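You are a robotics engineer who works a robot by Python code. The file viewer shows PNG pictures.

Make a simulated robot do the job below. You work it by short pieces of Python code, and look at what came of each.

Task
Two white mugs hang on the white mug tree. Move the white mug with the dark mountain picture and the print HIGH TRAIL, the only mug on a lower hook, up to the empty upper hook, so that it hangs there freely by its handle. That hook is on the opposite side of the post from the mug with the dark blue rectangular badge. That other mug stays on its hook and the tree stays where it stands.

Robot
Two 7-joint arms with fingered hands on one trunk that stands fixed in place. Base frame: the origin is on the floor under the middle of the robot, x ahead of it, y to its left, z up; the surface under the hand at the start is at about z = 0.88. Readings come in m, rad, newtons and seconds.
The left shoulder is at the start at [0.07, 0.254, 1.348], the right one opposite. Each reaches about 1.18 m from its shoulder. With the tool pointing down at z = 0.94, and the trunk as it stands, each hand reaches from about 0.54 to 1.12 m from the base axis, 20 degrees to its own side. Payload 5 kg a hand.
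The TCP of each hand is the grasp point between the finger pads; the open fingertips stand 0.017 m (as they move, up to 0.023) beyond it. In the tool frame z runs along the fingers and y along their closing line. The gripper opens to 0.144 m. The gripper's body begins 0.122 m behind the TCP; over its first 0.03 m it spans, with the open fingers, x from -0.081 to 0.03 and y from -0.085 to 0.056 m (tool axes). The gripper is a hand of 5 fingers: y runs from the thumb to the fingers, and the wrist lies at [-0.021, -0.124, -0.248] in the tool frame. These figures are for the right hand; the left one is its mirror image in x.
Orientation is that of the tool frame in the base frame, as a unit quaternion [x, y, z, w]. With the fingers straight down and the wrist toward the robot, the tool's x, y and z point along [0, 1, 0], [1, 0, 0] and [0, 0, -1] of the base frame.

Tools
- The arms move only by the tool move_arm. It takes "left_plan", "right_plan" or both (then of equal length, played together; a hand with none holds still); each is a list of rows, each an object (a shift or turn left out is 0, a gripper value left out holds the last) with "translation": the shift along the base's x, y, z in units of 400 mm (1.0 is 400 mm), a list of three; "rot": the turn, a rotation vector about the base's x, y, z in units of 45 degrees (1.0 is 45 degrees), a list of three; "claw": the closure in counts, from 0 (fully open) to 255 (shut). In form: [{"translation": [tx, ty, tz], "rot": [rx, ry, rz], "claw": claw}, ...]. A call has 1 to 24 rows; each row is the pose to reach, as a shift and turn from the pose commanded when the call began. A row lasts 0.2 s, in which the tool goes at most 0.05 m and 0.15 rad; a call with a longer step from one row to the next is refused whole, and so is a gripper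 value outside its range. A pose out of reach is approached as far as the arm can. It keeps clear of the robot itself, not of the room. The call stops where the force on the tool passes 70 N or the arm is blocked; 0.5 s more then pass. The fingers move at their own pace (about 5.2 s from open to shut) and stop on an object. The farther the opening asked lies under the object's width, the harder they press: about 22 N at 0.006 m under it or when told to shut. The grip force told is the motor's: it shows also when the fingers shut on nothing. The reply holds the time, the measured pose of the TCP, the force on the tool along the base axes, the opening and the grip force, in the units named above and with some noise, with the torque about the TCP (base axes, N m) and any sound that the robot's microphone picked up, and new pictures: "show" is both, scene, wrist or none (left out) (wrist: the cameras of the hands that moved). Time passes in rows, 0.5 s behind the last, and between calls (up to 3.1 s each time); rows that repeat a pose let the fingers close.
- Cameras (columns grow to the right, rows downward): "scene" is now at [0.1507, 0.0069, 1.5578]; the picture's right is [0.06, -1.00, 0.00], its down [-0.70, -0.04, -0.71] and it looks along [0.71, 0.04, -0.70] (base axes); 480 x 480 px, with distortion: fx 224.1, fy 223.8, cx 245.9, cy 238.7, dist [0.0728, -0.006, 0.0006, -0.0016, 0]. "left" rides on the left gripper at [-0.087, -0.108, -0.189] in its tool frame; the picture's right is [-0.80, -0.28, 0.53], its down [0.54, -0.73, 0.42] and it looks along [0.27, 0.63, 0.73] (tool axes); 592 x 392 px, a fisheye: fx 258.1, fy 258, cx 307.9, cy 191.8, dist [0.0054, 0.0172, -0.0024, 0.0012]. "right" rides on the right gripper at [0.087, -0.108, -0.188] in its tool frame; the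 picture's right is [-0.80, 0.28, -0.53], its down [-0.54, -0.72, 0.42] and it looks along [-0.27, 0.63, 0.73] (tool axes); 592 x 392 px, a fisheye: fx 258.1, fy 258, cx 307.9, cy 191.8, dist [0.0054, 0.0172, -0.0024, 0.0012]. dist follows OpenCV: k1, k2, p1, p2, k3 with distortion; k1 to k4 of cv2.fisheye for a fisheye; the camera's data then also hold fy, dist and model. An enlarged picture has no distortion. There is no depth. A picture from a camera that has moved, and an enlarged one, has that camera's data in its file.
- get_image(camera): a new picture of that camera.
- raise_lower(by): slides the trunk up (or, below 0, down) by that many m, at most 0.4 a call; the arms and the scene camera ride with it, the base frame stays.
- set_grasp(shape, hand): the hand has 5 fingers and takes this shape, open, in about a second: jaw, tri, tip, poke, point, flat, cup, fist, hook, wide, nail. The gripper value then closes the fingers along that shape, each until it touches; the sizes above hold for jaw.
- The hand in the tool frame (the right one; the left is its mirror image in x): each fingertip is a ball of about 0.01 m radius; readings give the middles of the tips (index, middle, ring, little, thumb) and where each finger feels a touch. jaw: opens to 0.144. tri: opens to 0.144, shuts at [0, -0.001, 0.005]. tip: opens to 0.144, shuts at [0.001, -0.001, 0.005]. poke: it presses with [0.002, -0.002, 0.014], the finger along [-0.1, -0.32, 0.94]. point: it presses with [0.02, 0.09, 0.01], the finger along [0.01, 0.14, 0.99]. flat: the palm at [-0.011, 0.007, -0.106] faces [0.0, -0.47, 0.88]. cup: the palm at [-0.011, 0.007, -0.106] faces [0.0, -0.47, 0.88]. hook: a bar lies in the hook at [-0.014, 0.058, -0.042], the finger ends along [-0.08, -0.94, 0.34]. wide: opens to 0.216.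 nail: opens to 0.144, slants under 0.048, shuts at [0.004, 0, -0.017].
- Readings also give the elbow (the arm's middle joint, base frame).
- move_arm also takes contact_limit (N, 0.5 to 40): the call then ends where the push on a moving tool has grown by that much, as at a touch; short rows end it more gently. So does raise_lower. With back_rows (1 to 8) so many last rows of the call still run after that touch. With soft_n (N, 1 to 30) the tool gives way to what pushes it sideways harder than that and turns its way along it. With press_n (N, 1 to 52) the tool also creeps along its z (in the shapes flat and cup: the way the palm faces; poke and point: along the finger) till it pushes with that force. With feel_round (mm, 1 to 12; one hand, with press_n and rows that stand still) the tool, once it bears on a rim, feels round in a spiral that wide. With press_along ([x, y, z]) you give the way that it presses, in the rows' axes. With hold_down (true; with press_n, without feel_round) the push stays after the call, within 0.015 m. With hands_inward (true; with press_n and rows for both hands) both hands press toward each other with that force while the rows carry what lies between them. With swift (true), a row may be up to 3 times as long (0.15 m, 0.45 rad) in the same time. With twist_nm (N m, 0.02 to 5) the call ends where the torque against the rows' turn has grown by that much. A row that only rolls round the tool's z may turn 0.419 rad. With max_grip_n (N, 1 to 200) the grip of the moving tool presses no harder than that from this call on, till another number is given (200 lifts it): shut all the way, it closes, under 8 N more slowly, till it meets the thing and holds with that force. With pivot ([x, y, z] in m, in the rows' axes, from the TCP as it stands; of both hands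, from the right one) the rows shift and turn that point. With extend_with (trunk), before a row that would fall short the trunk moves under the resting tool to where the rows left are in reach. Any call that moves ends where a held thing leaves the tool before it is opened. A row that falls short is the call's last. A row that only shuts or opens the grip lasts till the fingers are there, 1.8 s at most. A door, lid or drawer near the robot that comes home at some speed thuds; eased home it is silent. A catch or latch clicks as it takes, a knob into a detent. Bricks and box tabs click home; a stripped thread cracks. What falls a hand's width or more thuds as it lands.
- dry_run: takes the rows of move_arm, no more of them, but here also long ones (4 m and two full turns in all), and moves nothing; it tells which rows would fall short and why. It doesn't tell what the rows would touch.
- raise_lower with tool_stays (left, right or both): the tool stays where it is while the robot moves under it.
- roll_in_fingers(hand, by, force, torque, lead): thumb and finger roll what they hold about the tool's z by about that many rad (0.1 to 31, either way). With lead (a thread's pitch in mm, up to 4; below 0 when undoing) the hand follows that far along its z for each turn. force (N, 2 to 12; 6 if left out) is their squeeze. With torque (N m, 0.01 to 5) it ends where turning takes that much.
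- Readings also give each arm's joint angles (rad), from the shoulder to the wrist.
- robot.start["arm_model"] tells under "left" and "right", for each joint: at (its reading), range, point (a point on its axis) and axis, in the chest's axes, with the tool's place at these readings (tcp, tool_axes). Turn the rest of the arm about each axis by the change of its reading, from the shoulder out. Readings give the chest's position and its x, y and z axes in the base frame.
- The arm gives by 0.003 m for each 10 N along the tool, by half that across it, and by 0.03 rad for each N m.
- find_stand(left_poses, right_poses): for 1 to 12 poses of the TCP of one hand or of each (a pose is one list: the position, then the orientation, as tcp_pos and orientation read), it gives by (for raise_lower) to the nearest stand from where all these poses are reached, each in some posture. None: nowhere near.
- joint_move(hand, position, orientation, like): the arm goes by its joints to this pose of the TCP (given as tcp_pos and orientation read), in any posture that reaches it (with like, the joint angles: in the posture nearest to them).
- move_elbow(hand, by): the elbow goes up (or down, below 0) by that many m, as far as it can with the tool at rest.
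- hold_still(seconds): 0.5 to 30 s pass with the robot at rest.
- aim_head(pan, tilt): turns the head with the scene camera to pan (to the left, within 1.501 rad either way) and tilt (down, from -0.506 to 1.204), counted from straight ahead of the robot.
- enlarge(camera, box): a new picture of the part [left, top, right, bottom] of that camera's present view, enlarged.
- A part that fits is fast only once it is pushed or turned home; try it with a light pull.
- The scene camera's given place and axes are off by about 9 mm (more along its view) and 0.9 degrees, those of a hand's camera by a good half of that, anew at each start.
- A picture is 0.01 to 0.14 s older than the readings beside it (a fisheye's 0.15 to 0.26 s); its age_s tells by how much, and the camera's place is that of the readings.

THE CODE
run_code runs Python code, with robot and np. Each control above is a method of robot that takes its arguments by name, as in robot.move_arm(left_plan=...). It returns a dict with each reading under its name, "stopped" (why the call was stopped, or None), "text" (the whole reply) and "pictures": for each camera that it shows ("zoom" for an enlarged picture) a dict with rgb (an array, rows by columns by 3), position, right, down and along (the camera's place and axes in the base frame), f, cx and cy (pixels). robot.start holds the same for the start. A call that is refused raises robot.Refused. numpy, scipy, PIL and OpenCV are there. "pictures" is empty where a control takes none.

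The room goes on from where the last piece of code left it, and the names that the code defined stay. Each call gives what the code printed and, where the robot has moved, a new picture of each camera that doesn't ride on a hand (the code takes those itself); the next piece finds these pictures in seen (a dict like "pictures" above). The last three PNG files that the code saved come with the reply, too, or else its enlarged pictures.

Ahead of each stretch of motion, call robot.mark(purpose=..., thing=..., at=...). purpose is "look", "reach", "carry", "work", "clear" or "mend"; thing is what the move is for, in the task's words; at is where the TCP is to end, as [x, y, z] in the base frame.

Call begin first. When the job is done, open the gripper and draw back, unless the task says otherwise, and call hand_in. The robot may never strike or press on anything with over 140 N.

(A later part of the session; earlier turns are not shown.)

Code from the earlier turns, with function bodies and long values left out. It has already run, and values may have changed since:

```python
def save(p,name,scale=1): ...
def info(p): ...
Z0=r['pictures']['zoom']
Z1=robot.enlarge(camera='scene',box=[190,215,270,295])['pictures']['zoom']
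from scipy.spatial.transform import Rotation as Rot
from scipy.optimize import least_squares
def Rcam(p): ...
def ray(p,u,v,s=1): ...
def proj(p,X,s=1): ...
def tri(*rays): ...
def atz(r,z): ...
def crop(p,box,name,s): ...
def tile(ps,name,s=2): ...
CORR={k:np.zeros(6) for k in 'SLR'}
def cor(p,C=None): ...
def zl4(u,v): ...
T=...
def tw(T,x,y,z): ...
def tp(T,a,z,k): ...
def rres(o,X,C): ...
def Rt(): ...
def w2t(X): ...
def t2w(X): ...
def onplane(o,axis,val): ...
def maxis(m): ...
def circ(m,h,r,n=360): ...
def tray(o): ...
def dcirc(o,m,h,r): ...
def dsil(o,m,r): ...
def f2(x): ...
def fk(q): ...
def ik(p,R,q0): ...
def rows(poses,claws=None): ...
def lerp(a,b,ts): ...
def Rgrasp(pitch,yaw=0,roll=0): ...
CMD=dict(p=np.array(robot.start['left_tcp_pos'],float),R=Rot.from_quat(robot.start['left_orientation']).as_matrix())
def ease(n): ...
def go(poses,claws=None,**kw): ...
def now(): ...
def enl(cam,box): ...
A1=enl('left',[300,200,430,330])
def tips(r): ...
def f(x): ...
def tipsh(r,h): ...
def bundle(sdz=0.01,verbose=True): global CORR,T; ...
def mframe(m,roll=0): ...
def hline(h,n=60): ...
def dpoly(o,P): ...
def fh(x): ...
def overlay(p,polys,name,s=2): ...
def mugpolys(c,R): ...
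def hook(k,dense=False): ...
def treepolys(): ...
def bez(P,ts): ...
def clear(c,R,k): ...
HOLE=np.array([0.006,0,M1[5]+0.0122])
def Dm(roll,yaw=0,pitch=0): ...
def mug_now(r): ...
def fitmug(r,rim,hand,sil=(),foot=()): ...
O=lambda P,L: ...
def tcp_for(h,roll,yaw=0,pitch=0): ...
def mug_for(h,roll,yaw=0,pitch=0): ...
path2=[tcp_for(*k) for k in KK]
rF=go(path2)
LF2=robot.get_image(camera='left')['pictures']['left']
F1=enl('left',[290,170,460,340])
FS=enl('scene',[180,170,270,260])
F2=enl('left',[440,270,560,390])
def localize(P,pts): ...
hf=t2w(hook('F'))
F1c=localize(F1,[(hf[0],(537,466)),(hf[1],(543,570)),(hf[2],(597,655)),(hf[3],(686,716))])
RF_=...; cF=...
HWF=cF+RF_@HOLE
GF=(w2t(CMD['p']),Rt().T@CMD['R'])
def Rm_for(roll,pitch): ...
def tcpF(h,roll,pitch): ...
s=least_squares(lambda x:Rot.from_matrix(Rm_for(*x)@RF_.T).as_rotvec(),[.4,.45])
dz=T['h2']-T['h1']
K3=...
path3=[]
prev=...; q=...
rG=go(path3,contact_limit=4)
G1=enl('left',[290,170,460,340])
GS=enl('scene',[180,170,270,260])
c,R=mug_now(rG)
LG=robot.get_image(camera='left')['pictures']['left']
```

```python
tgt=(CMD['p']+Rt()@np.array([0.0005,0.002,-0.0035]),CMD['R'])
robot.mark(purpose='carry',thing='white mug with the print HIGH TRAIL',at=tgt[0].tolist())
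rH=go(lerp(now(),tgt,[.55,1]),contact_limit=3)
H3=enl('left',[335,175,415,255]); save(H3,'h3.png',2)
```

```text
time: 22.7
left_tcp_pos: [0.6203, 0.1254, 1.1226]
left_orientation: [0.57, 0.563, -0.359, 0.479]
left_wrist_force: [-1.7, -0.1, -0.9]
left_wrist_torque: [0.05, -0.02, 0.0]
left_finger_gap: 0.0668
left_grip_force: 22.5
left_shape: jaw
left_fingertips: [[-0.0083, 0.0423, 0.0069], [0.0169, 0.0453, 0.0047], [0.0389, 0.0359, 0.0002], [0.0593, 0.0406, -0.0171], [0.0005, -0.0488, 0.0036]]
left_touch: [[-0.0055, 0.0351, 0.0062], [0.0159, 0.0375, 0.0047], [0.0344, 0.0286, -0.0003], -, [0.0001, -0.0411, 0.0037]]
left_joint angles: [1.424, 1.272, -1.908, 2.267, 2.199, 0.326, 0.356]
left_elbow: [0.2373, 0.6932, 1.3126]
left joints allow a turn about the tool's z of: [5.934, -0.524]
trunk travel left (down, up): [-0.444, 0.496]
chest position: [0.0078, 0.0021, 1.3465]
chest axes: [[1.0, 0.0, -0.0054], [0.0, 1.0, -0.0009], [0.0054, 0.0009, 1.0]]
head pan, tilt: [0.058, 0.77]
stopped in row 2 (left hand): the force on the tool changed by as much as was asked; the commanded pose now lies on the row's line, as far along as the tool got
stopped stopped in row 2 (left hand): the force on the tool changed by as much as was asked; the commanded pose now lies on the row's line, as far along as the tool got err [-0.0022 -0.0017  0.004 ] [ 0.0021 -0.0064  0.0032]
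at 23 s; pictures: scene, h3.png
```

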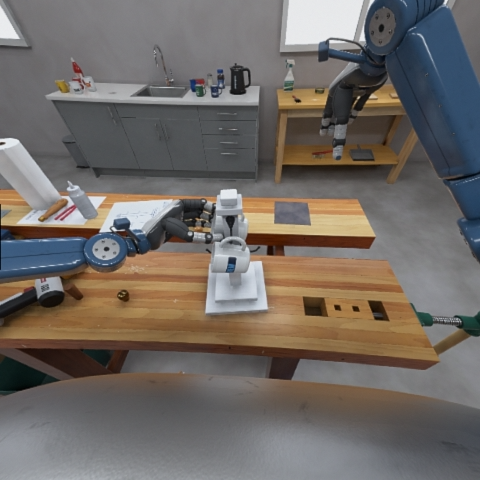

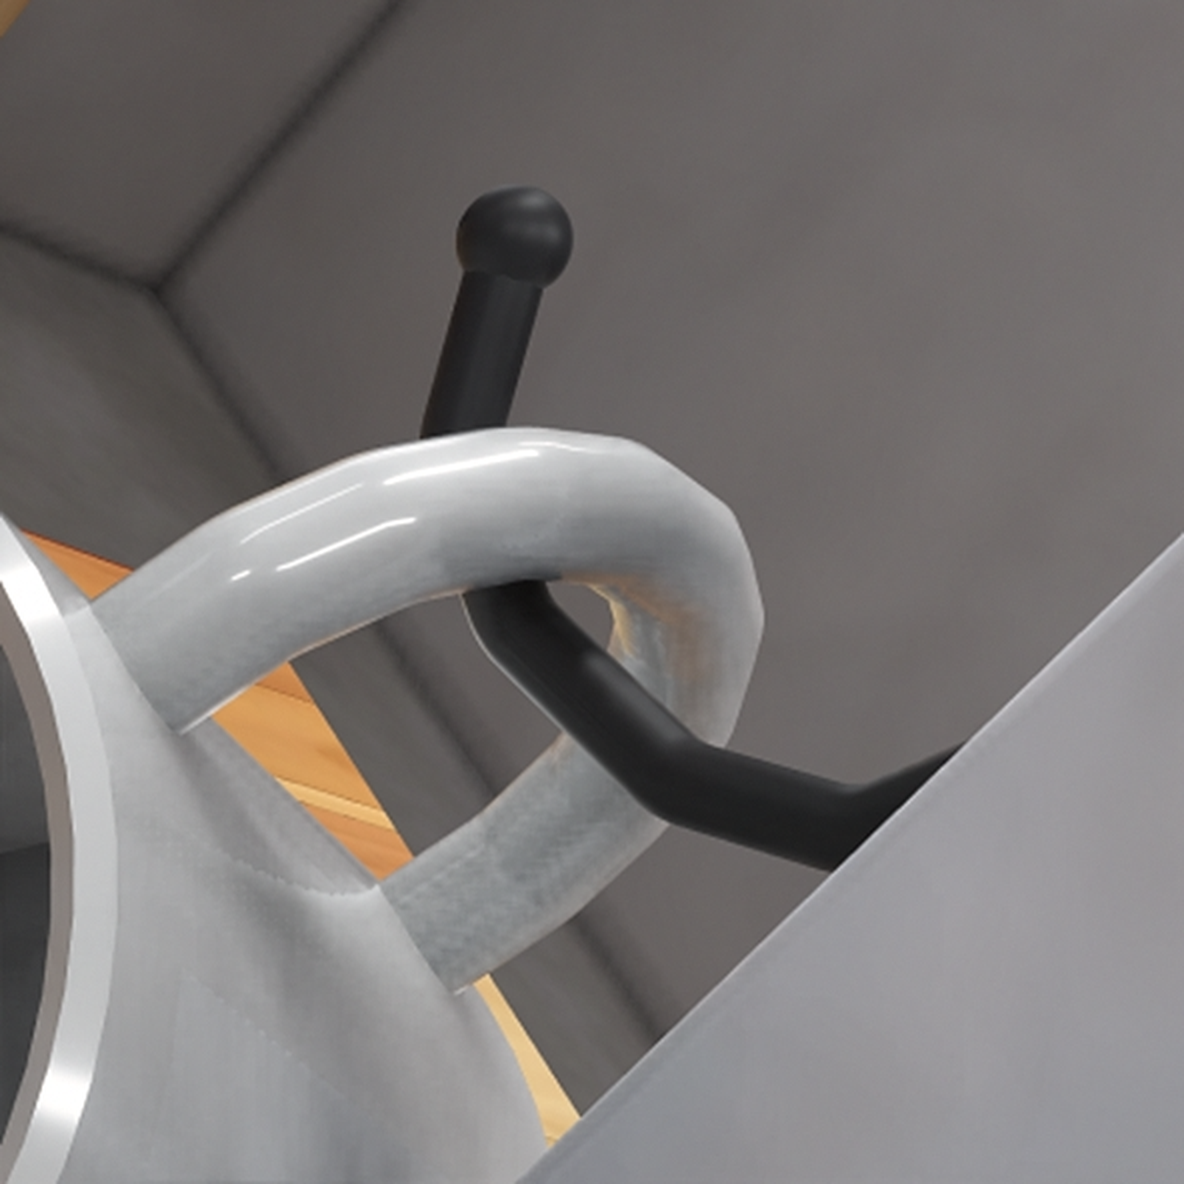

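```python
t=np.linspace(0,2*np.pi,240)
ro=O(G1,[(143,1150),(180,1060),(250,980),(350,927),(450,916),(550,935),(660,995),(765,1085)])+O(Z1,[(297,321),(303,400),(299,485),(285,600),(262,690),(245,650),(246,560),(256,460),(275,360)])+O(A1,[(1035,420),(1050,330),(1110,245),(1070,487),(1130,499)])
def rimb(x): return np.c_[0*t,x[5]*np.cos(t),x[5]*np.sin(t)]@mframe(x).T+x[:3]
s=least_squares(lambda x:np.array([dpoly(o,rimb(x)) for o in ro])*1000,[-.059,.052,1.12,1.57,.3,.0406]); RB=s.x; print(RB,np.round(s.fun,1))
IP=w2t(tri(ray(cor(G1),264,735,2),ray(cor(GS),308,706,2))[0]); print('IP disc',IP)
Rg=Rt().T@Rot.from_quat(rG['left_orientation']).as_matrix(); IPt=(IP-w2t(rG['left_tcp_pos']))@Rg; print('in tool',IPt)
Rg=Rt().T@Rot.from_quat(rH['left_orientation']).as_matrix(); P0=w2t(rH['left_tcp_pos']); print(P0)
for dy in (0,.003,.006):
    seg=np.vstack([np.linspace([-.008,IPt[1]-dy,IPt[2]],[.008,IPt[1]-dy,IPt[2]],5),np.linspace([0,IPt[1]-dy,IPt[2]],[0,-.0488-dy*1.5,.004],8)])@Rg.T+P0
    print(dy,np.linalg.norm(seg[:,None]-rimb(RB),axis=2).min()-.0115)
HS=enl('scene',[195,222,235,262]); save(HS,'hs.png',2)
```

```text
[-0.0582  0.0503  1.1151  1.616   0.2752  0.0402] [-0.6 -0.5  0.3  0.8  0.8  0.3 -0.1 -1.   0.3  0.3  0.1 -0.1 -0.1 -0.1
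 -0.5 -0.6 -0.4  0.  -1.2 -0.8  0.6  0.5]
IP disc [-0.0019  0.0608  1.1353]
in tool [-0.0123 -0.0566 -0.0269]
[0.0572 0.0404 1.1226]
0 0.010978489678179947
0.003 0.007452663805347544
0.006 0.003883163715062612
at 23 s; pictures: hs.png
```

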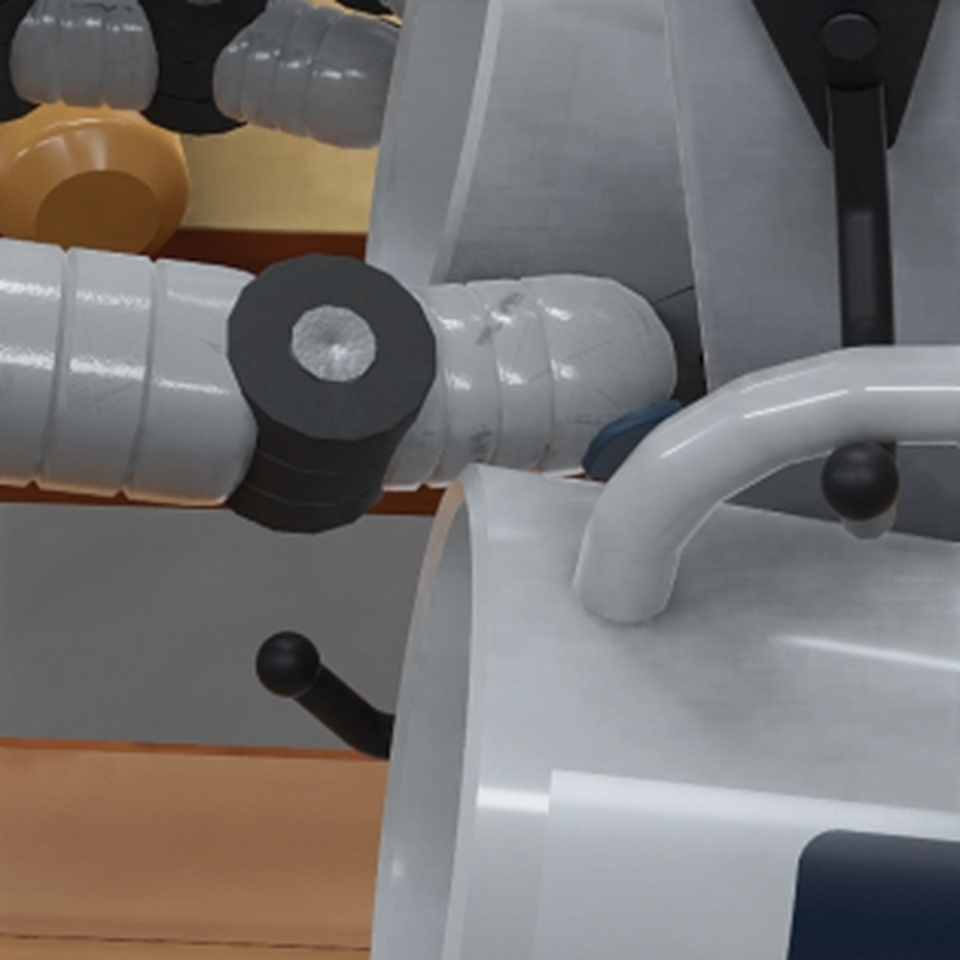

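```python
OUT=CMD['p']-CMD['R'][:,2]*0.17+np.array([0.02,0,0.02])
robot.mark(purpose='clear',thing='white mug with the print HIGH TRAIL',at=OUT.tolist())
rI=go([now()],93)
I1=enl('left',[290,170,460,340]); overlay(I1,mugpolys(*mug_now(rH))+treepolys(),'o1.png')
IS=enl('scene',[180,180,270,270]); save(IS,'is.png',2)
print(w2t(tips(rI)))
```

```text
time: 24.2
left_tcp_pos: [0.6206, 0.1255, 1.1223]
left_orientation: [0.569, 0.565, -0.359, 0.478]
left_wrist_force: [-0.3, 0.5, 0.5]
left_mean force: [-0.34, -0.16, -0.15]
left_wrist_torque: [0.01, 0.01, 0.03]
left_finger_gap: 0.0915
left_grip_force: 0.1
left_shape: jaw
left_fingertips: [[-0.0076, 0.0551, 0.006], [0.015, 0.0558, 0.0057], [0.0382, 0.0567, 0.0], [0.0596, 0.0592, -0.0175], [-0.0004, -0.0566, 0.0041]]
left_joint angles: [1.421, 1.272, -1.906, 2.267, 2.196, 0.328, 0.36]
left_elbow: [0.2357, 0.6942, 1.3111]
left joints allow a turn about the tool's z of: [5.934, -0.524]
trunk travel left (down, up): [-0.444, 0.496]
chest position: [0.0078, 0.0021, 1.3465]
chest axes: [[1.0, 0.0, -0.0054], [0.0, 1.0, -0.0009], [0.0054, 0.0009, 1.0]]
head pan, tilt: [0.058, 0.77]
stopped None err [ 0.0003  0.0001 -0.0003] [0.0016 0.0038 0.0027]
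[[0.1112 0.0316 1.1354]
 [0.1149 0.0383 1.1142]
 [0.1189 0.0504 1.0939]
 [0.1239 0.0732 1.079 ]
 [0.0015 0.0374 1.1137]]
at 24 s; pictures: scene, o1.png, is.png
```

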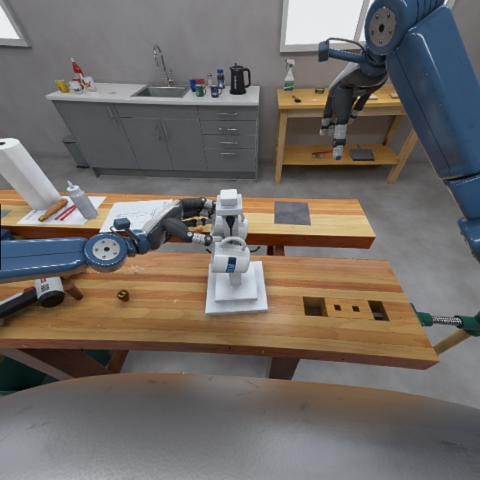

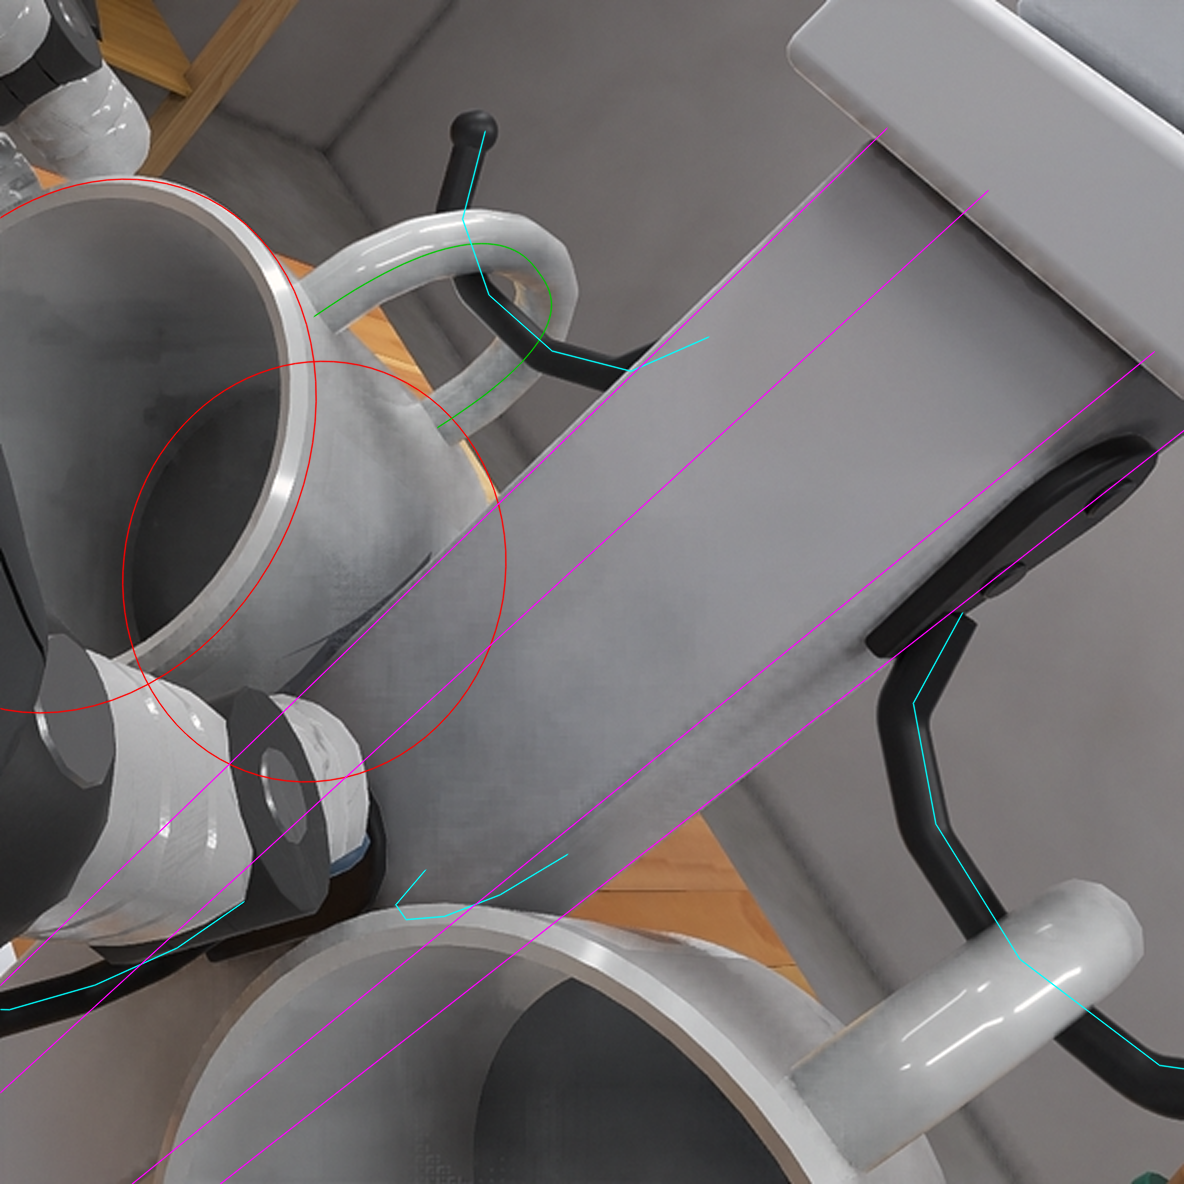

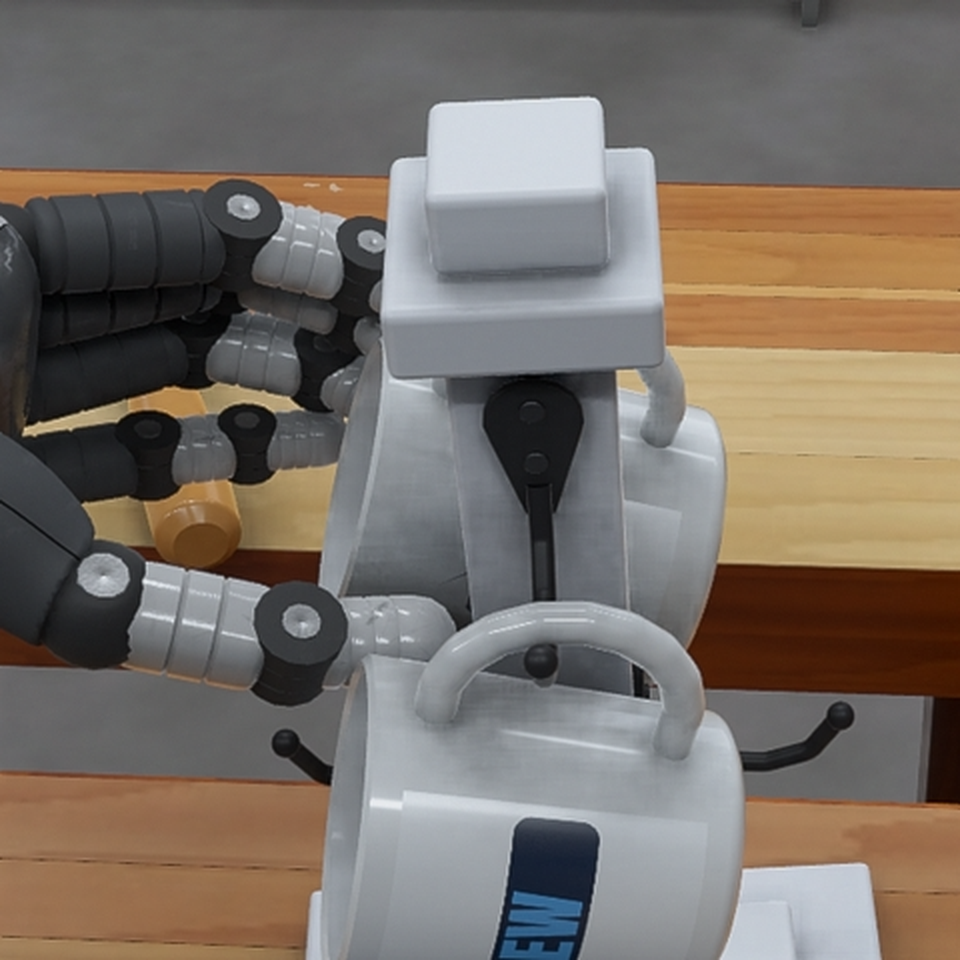

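```python
dirn=Rt()@np.array([0.0,np.cos(.33),np.sin(.33)]); print(dirn,-CMD['R'][:,2])
OUT=CMD['p']+dirn*0.18+np.array([0.03,0,0.02])
ts=ease(12); ps=bez([CMD['p'],CMD['p']+dirn*0.06,CMD['p']+dirn*0.12,OUT],ts)
path4=[(p,CMD['R']) for p in ps]; cl=[93]*5+[70,45,20,0,0,0,0]
d=robot.dry_run(left_plan=rows(path4)); print(d['text'])
if 'every row' in d['text']:
    robot.mark(purpose='clear',thing='white mug with the print HIGH TRAIL',at=OUT.tolist())
    rJ=go(path4,cl)
    LJ=robot.get_image(camera='left')['pictures']['left']; LJ['cam']='L'; save(LJ,'lj.png',2)
    uv=proj(cor(LJ),t2w([0.0,0.02,1.12]))[0]; J1=enl('left',[int(uv[0]-75),int(min(uv[1],316)-75),int(uv[0]+75),int(min(uv[1],316)+75)]); save(J1,'j1.png',2)
    JS=enl('scene',[165,180,305,320]); tile([Z0,JS],'js.png',1.5)
```

```text
[-0.1073  0.9399  0.324 ] [-0.1301  0.9501  0.2835]
every row is in reach
left fingertips at the last pose, as now bent (base frame): [[0.686, 0.29, 1.214], [0.689, 0.298, 1.192], [0.691, 0.31, 1.171], [0.694, 0.333, 1.156], [0.576, 0.285, 1.191]]
time: 27.1
left_tcp_pos: [0.6311, 0.2945, 1.2005]
left_orientation: [0.569, 0.565, -0.359, 0.478]
left_wrist_force: [0.5, -0.3, 0.1]
left_wrist_torque: [-0.03, 0.0, 0.02]
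left_finger_gap: 0.1393
left_grip_force: 0.1
left_shape: jaw
left_fingertips: [[-0.0091, 0.0807, 0.0048], [0.016, 0.0813, 0.0057], [0.0392, 0.0837, 0.0012], [0.0609, 0.0787, -0.0256], [-0.0001, -0.0833, 0.003]]
left_joint angles: [1.616, 1.576, -1.89, 2.133, 0.244, 0.229, 2.414]
left_elbow: [0.1033, 0.7205, 1.3403]
left joints allow a turn about the tool's z of: [0.0, 0.0]
trunk travel left (down, up): [-0.444, 0.496]
chest position: [0.007, 0.0027, 1.3485]
chest axes: [[1.0, 0.0, -0.0051], [0.0, 1.0, -0.0014], [0.0051, 0.0014, 1.0]]
head pan, tilt: [0.058, 0.77]
stopped None err [ 0.0001 -0.0001 -0.0004] [0.0016 0.0038 0.0027]
at 27 s; pictures: scene, lj.png, j1.png, js.png
```

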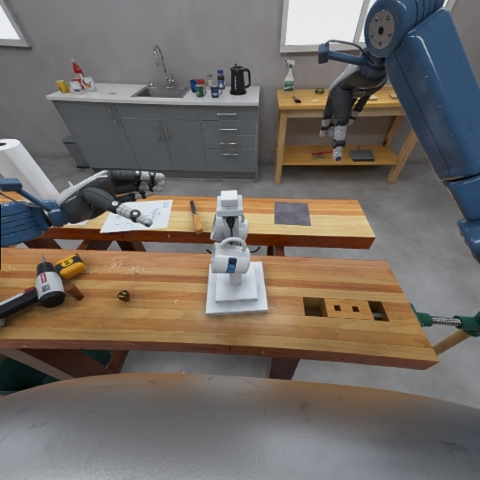

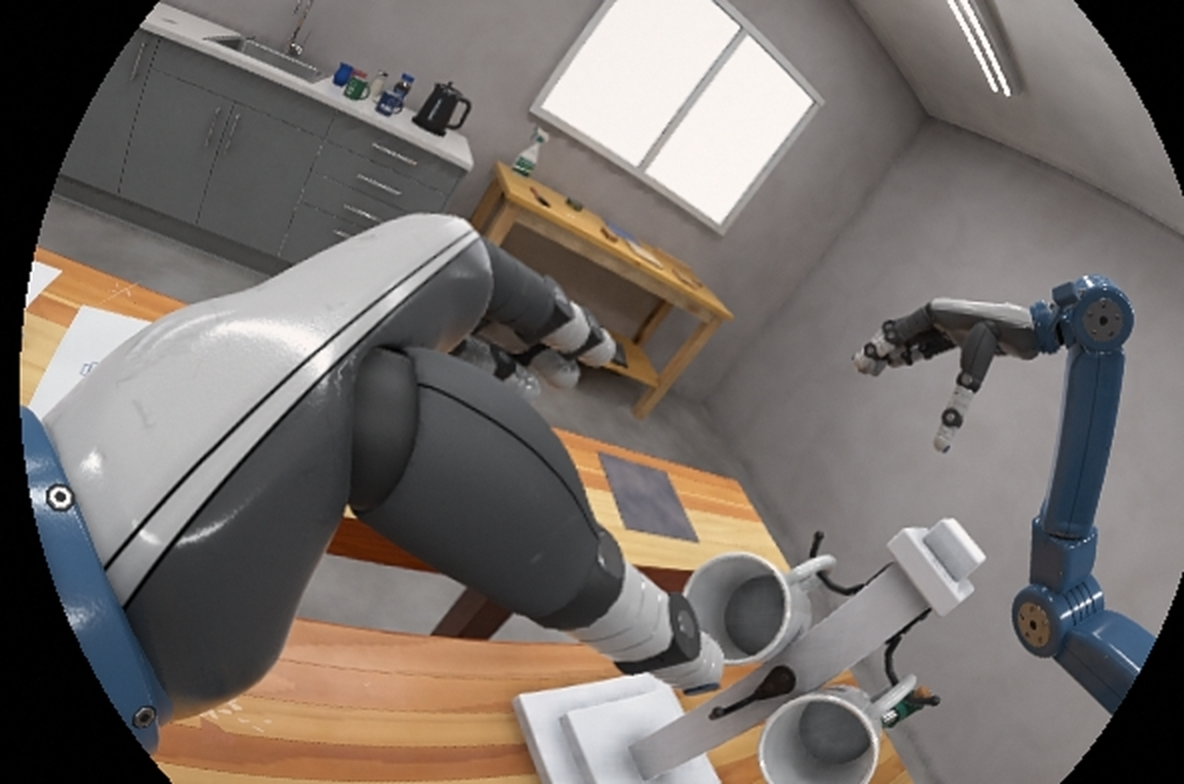

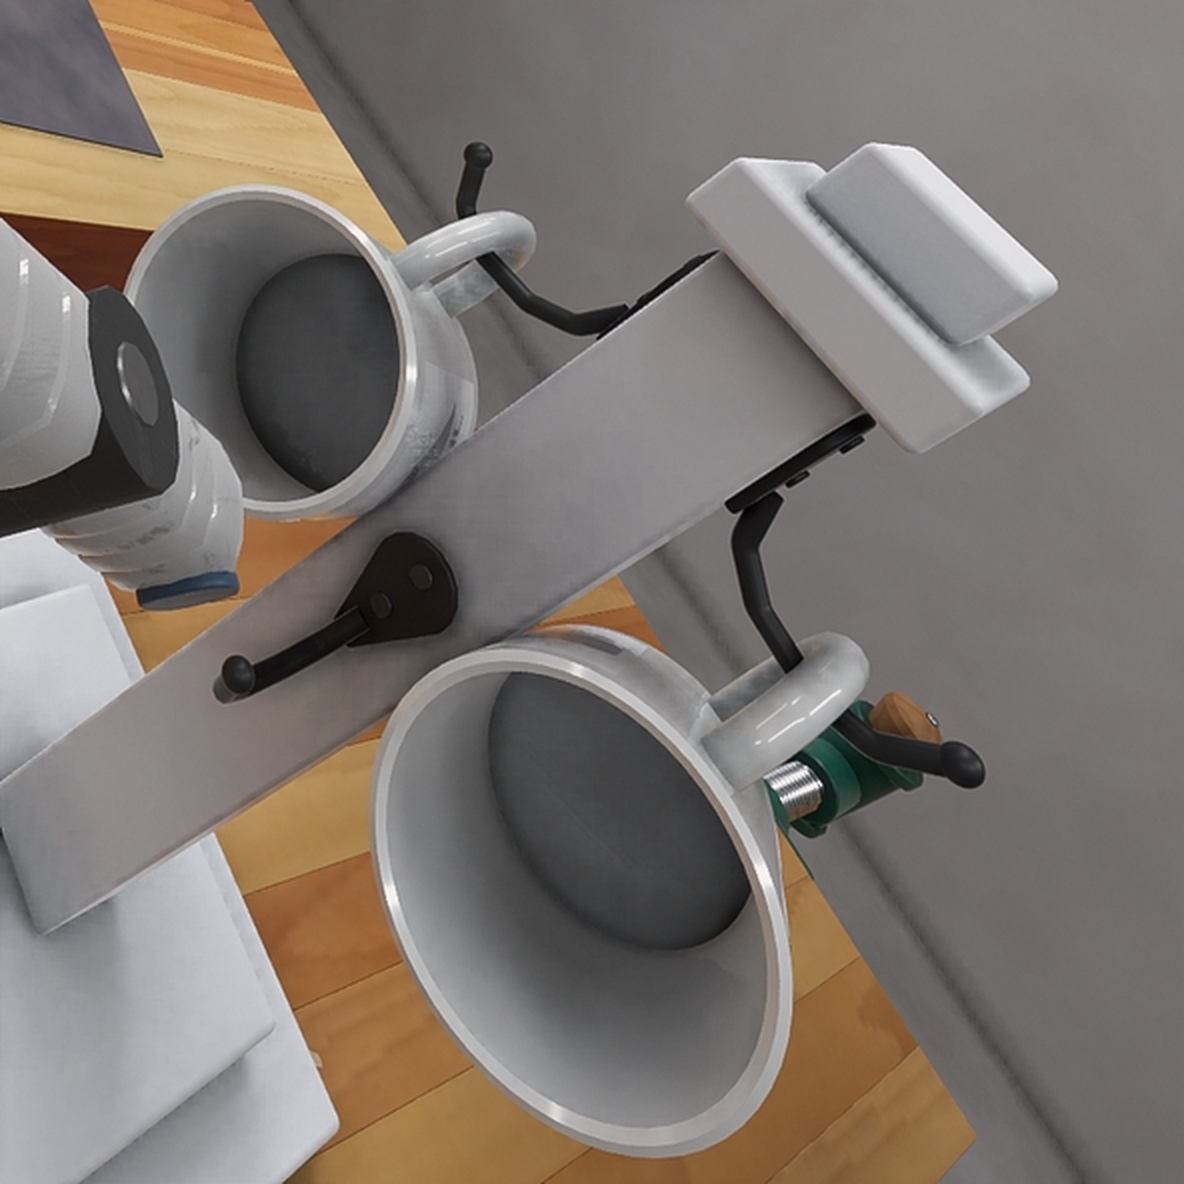

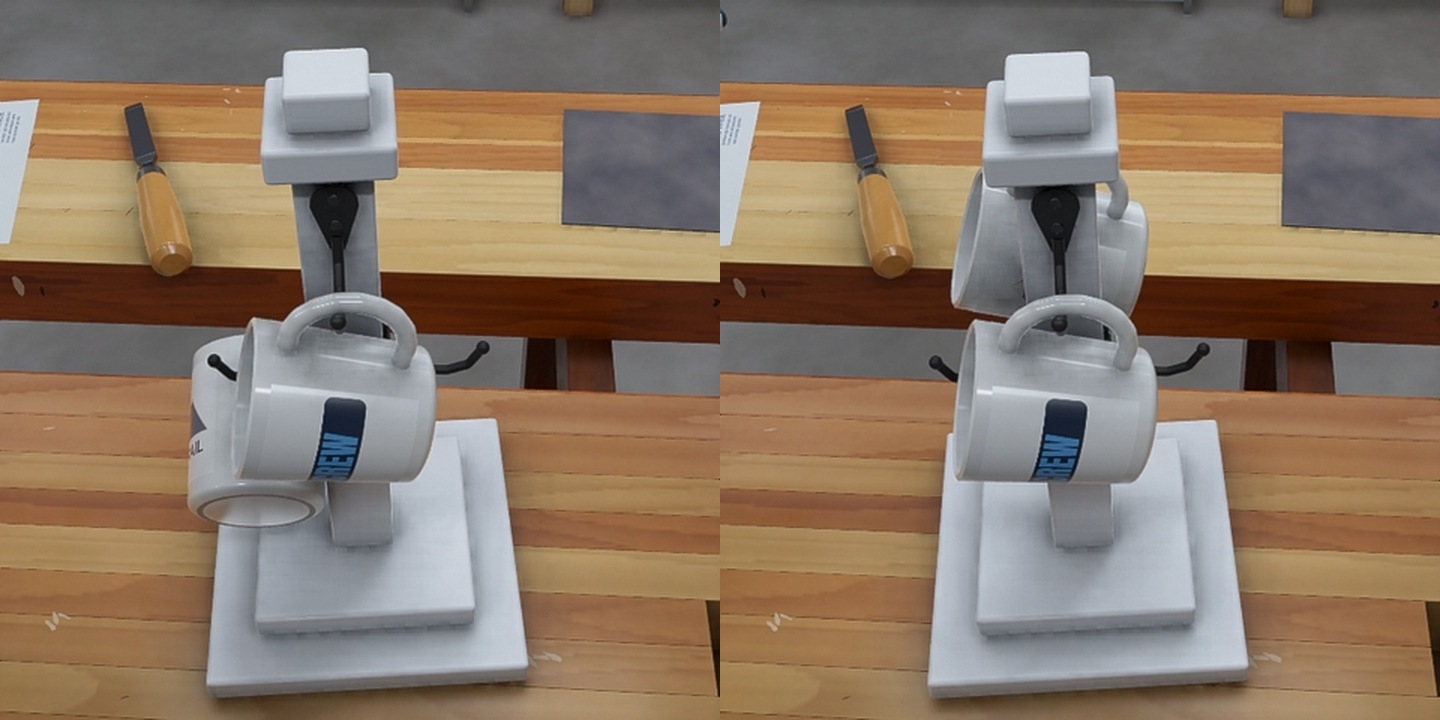

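Request:
hand_in()

```text
Handed in.
```

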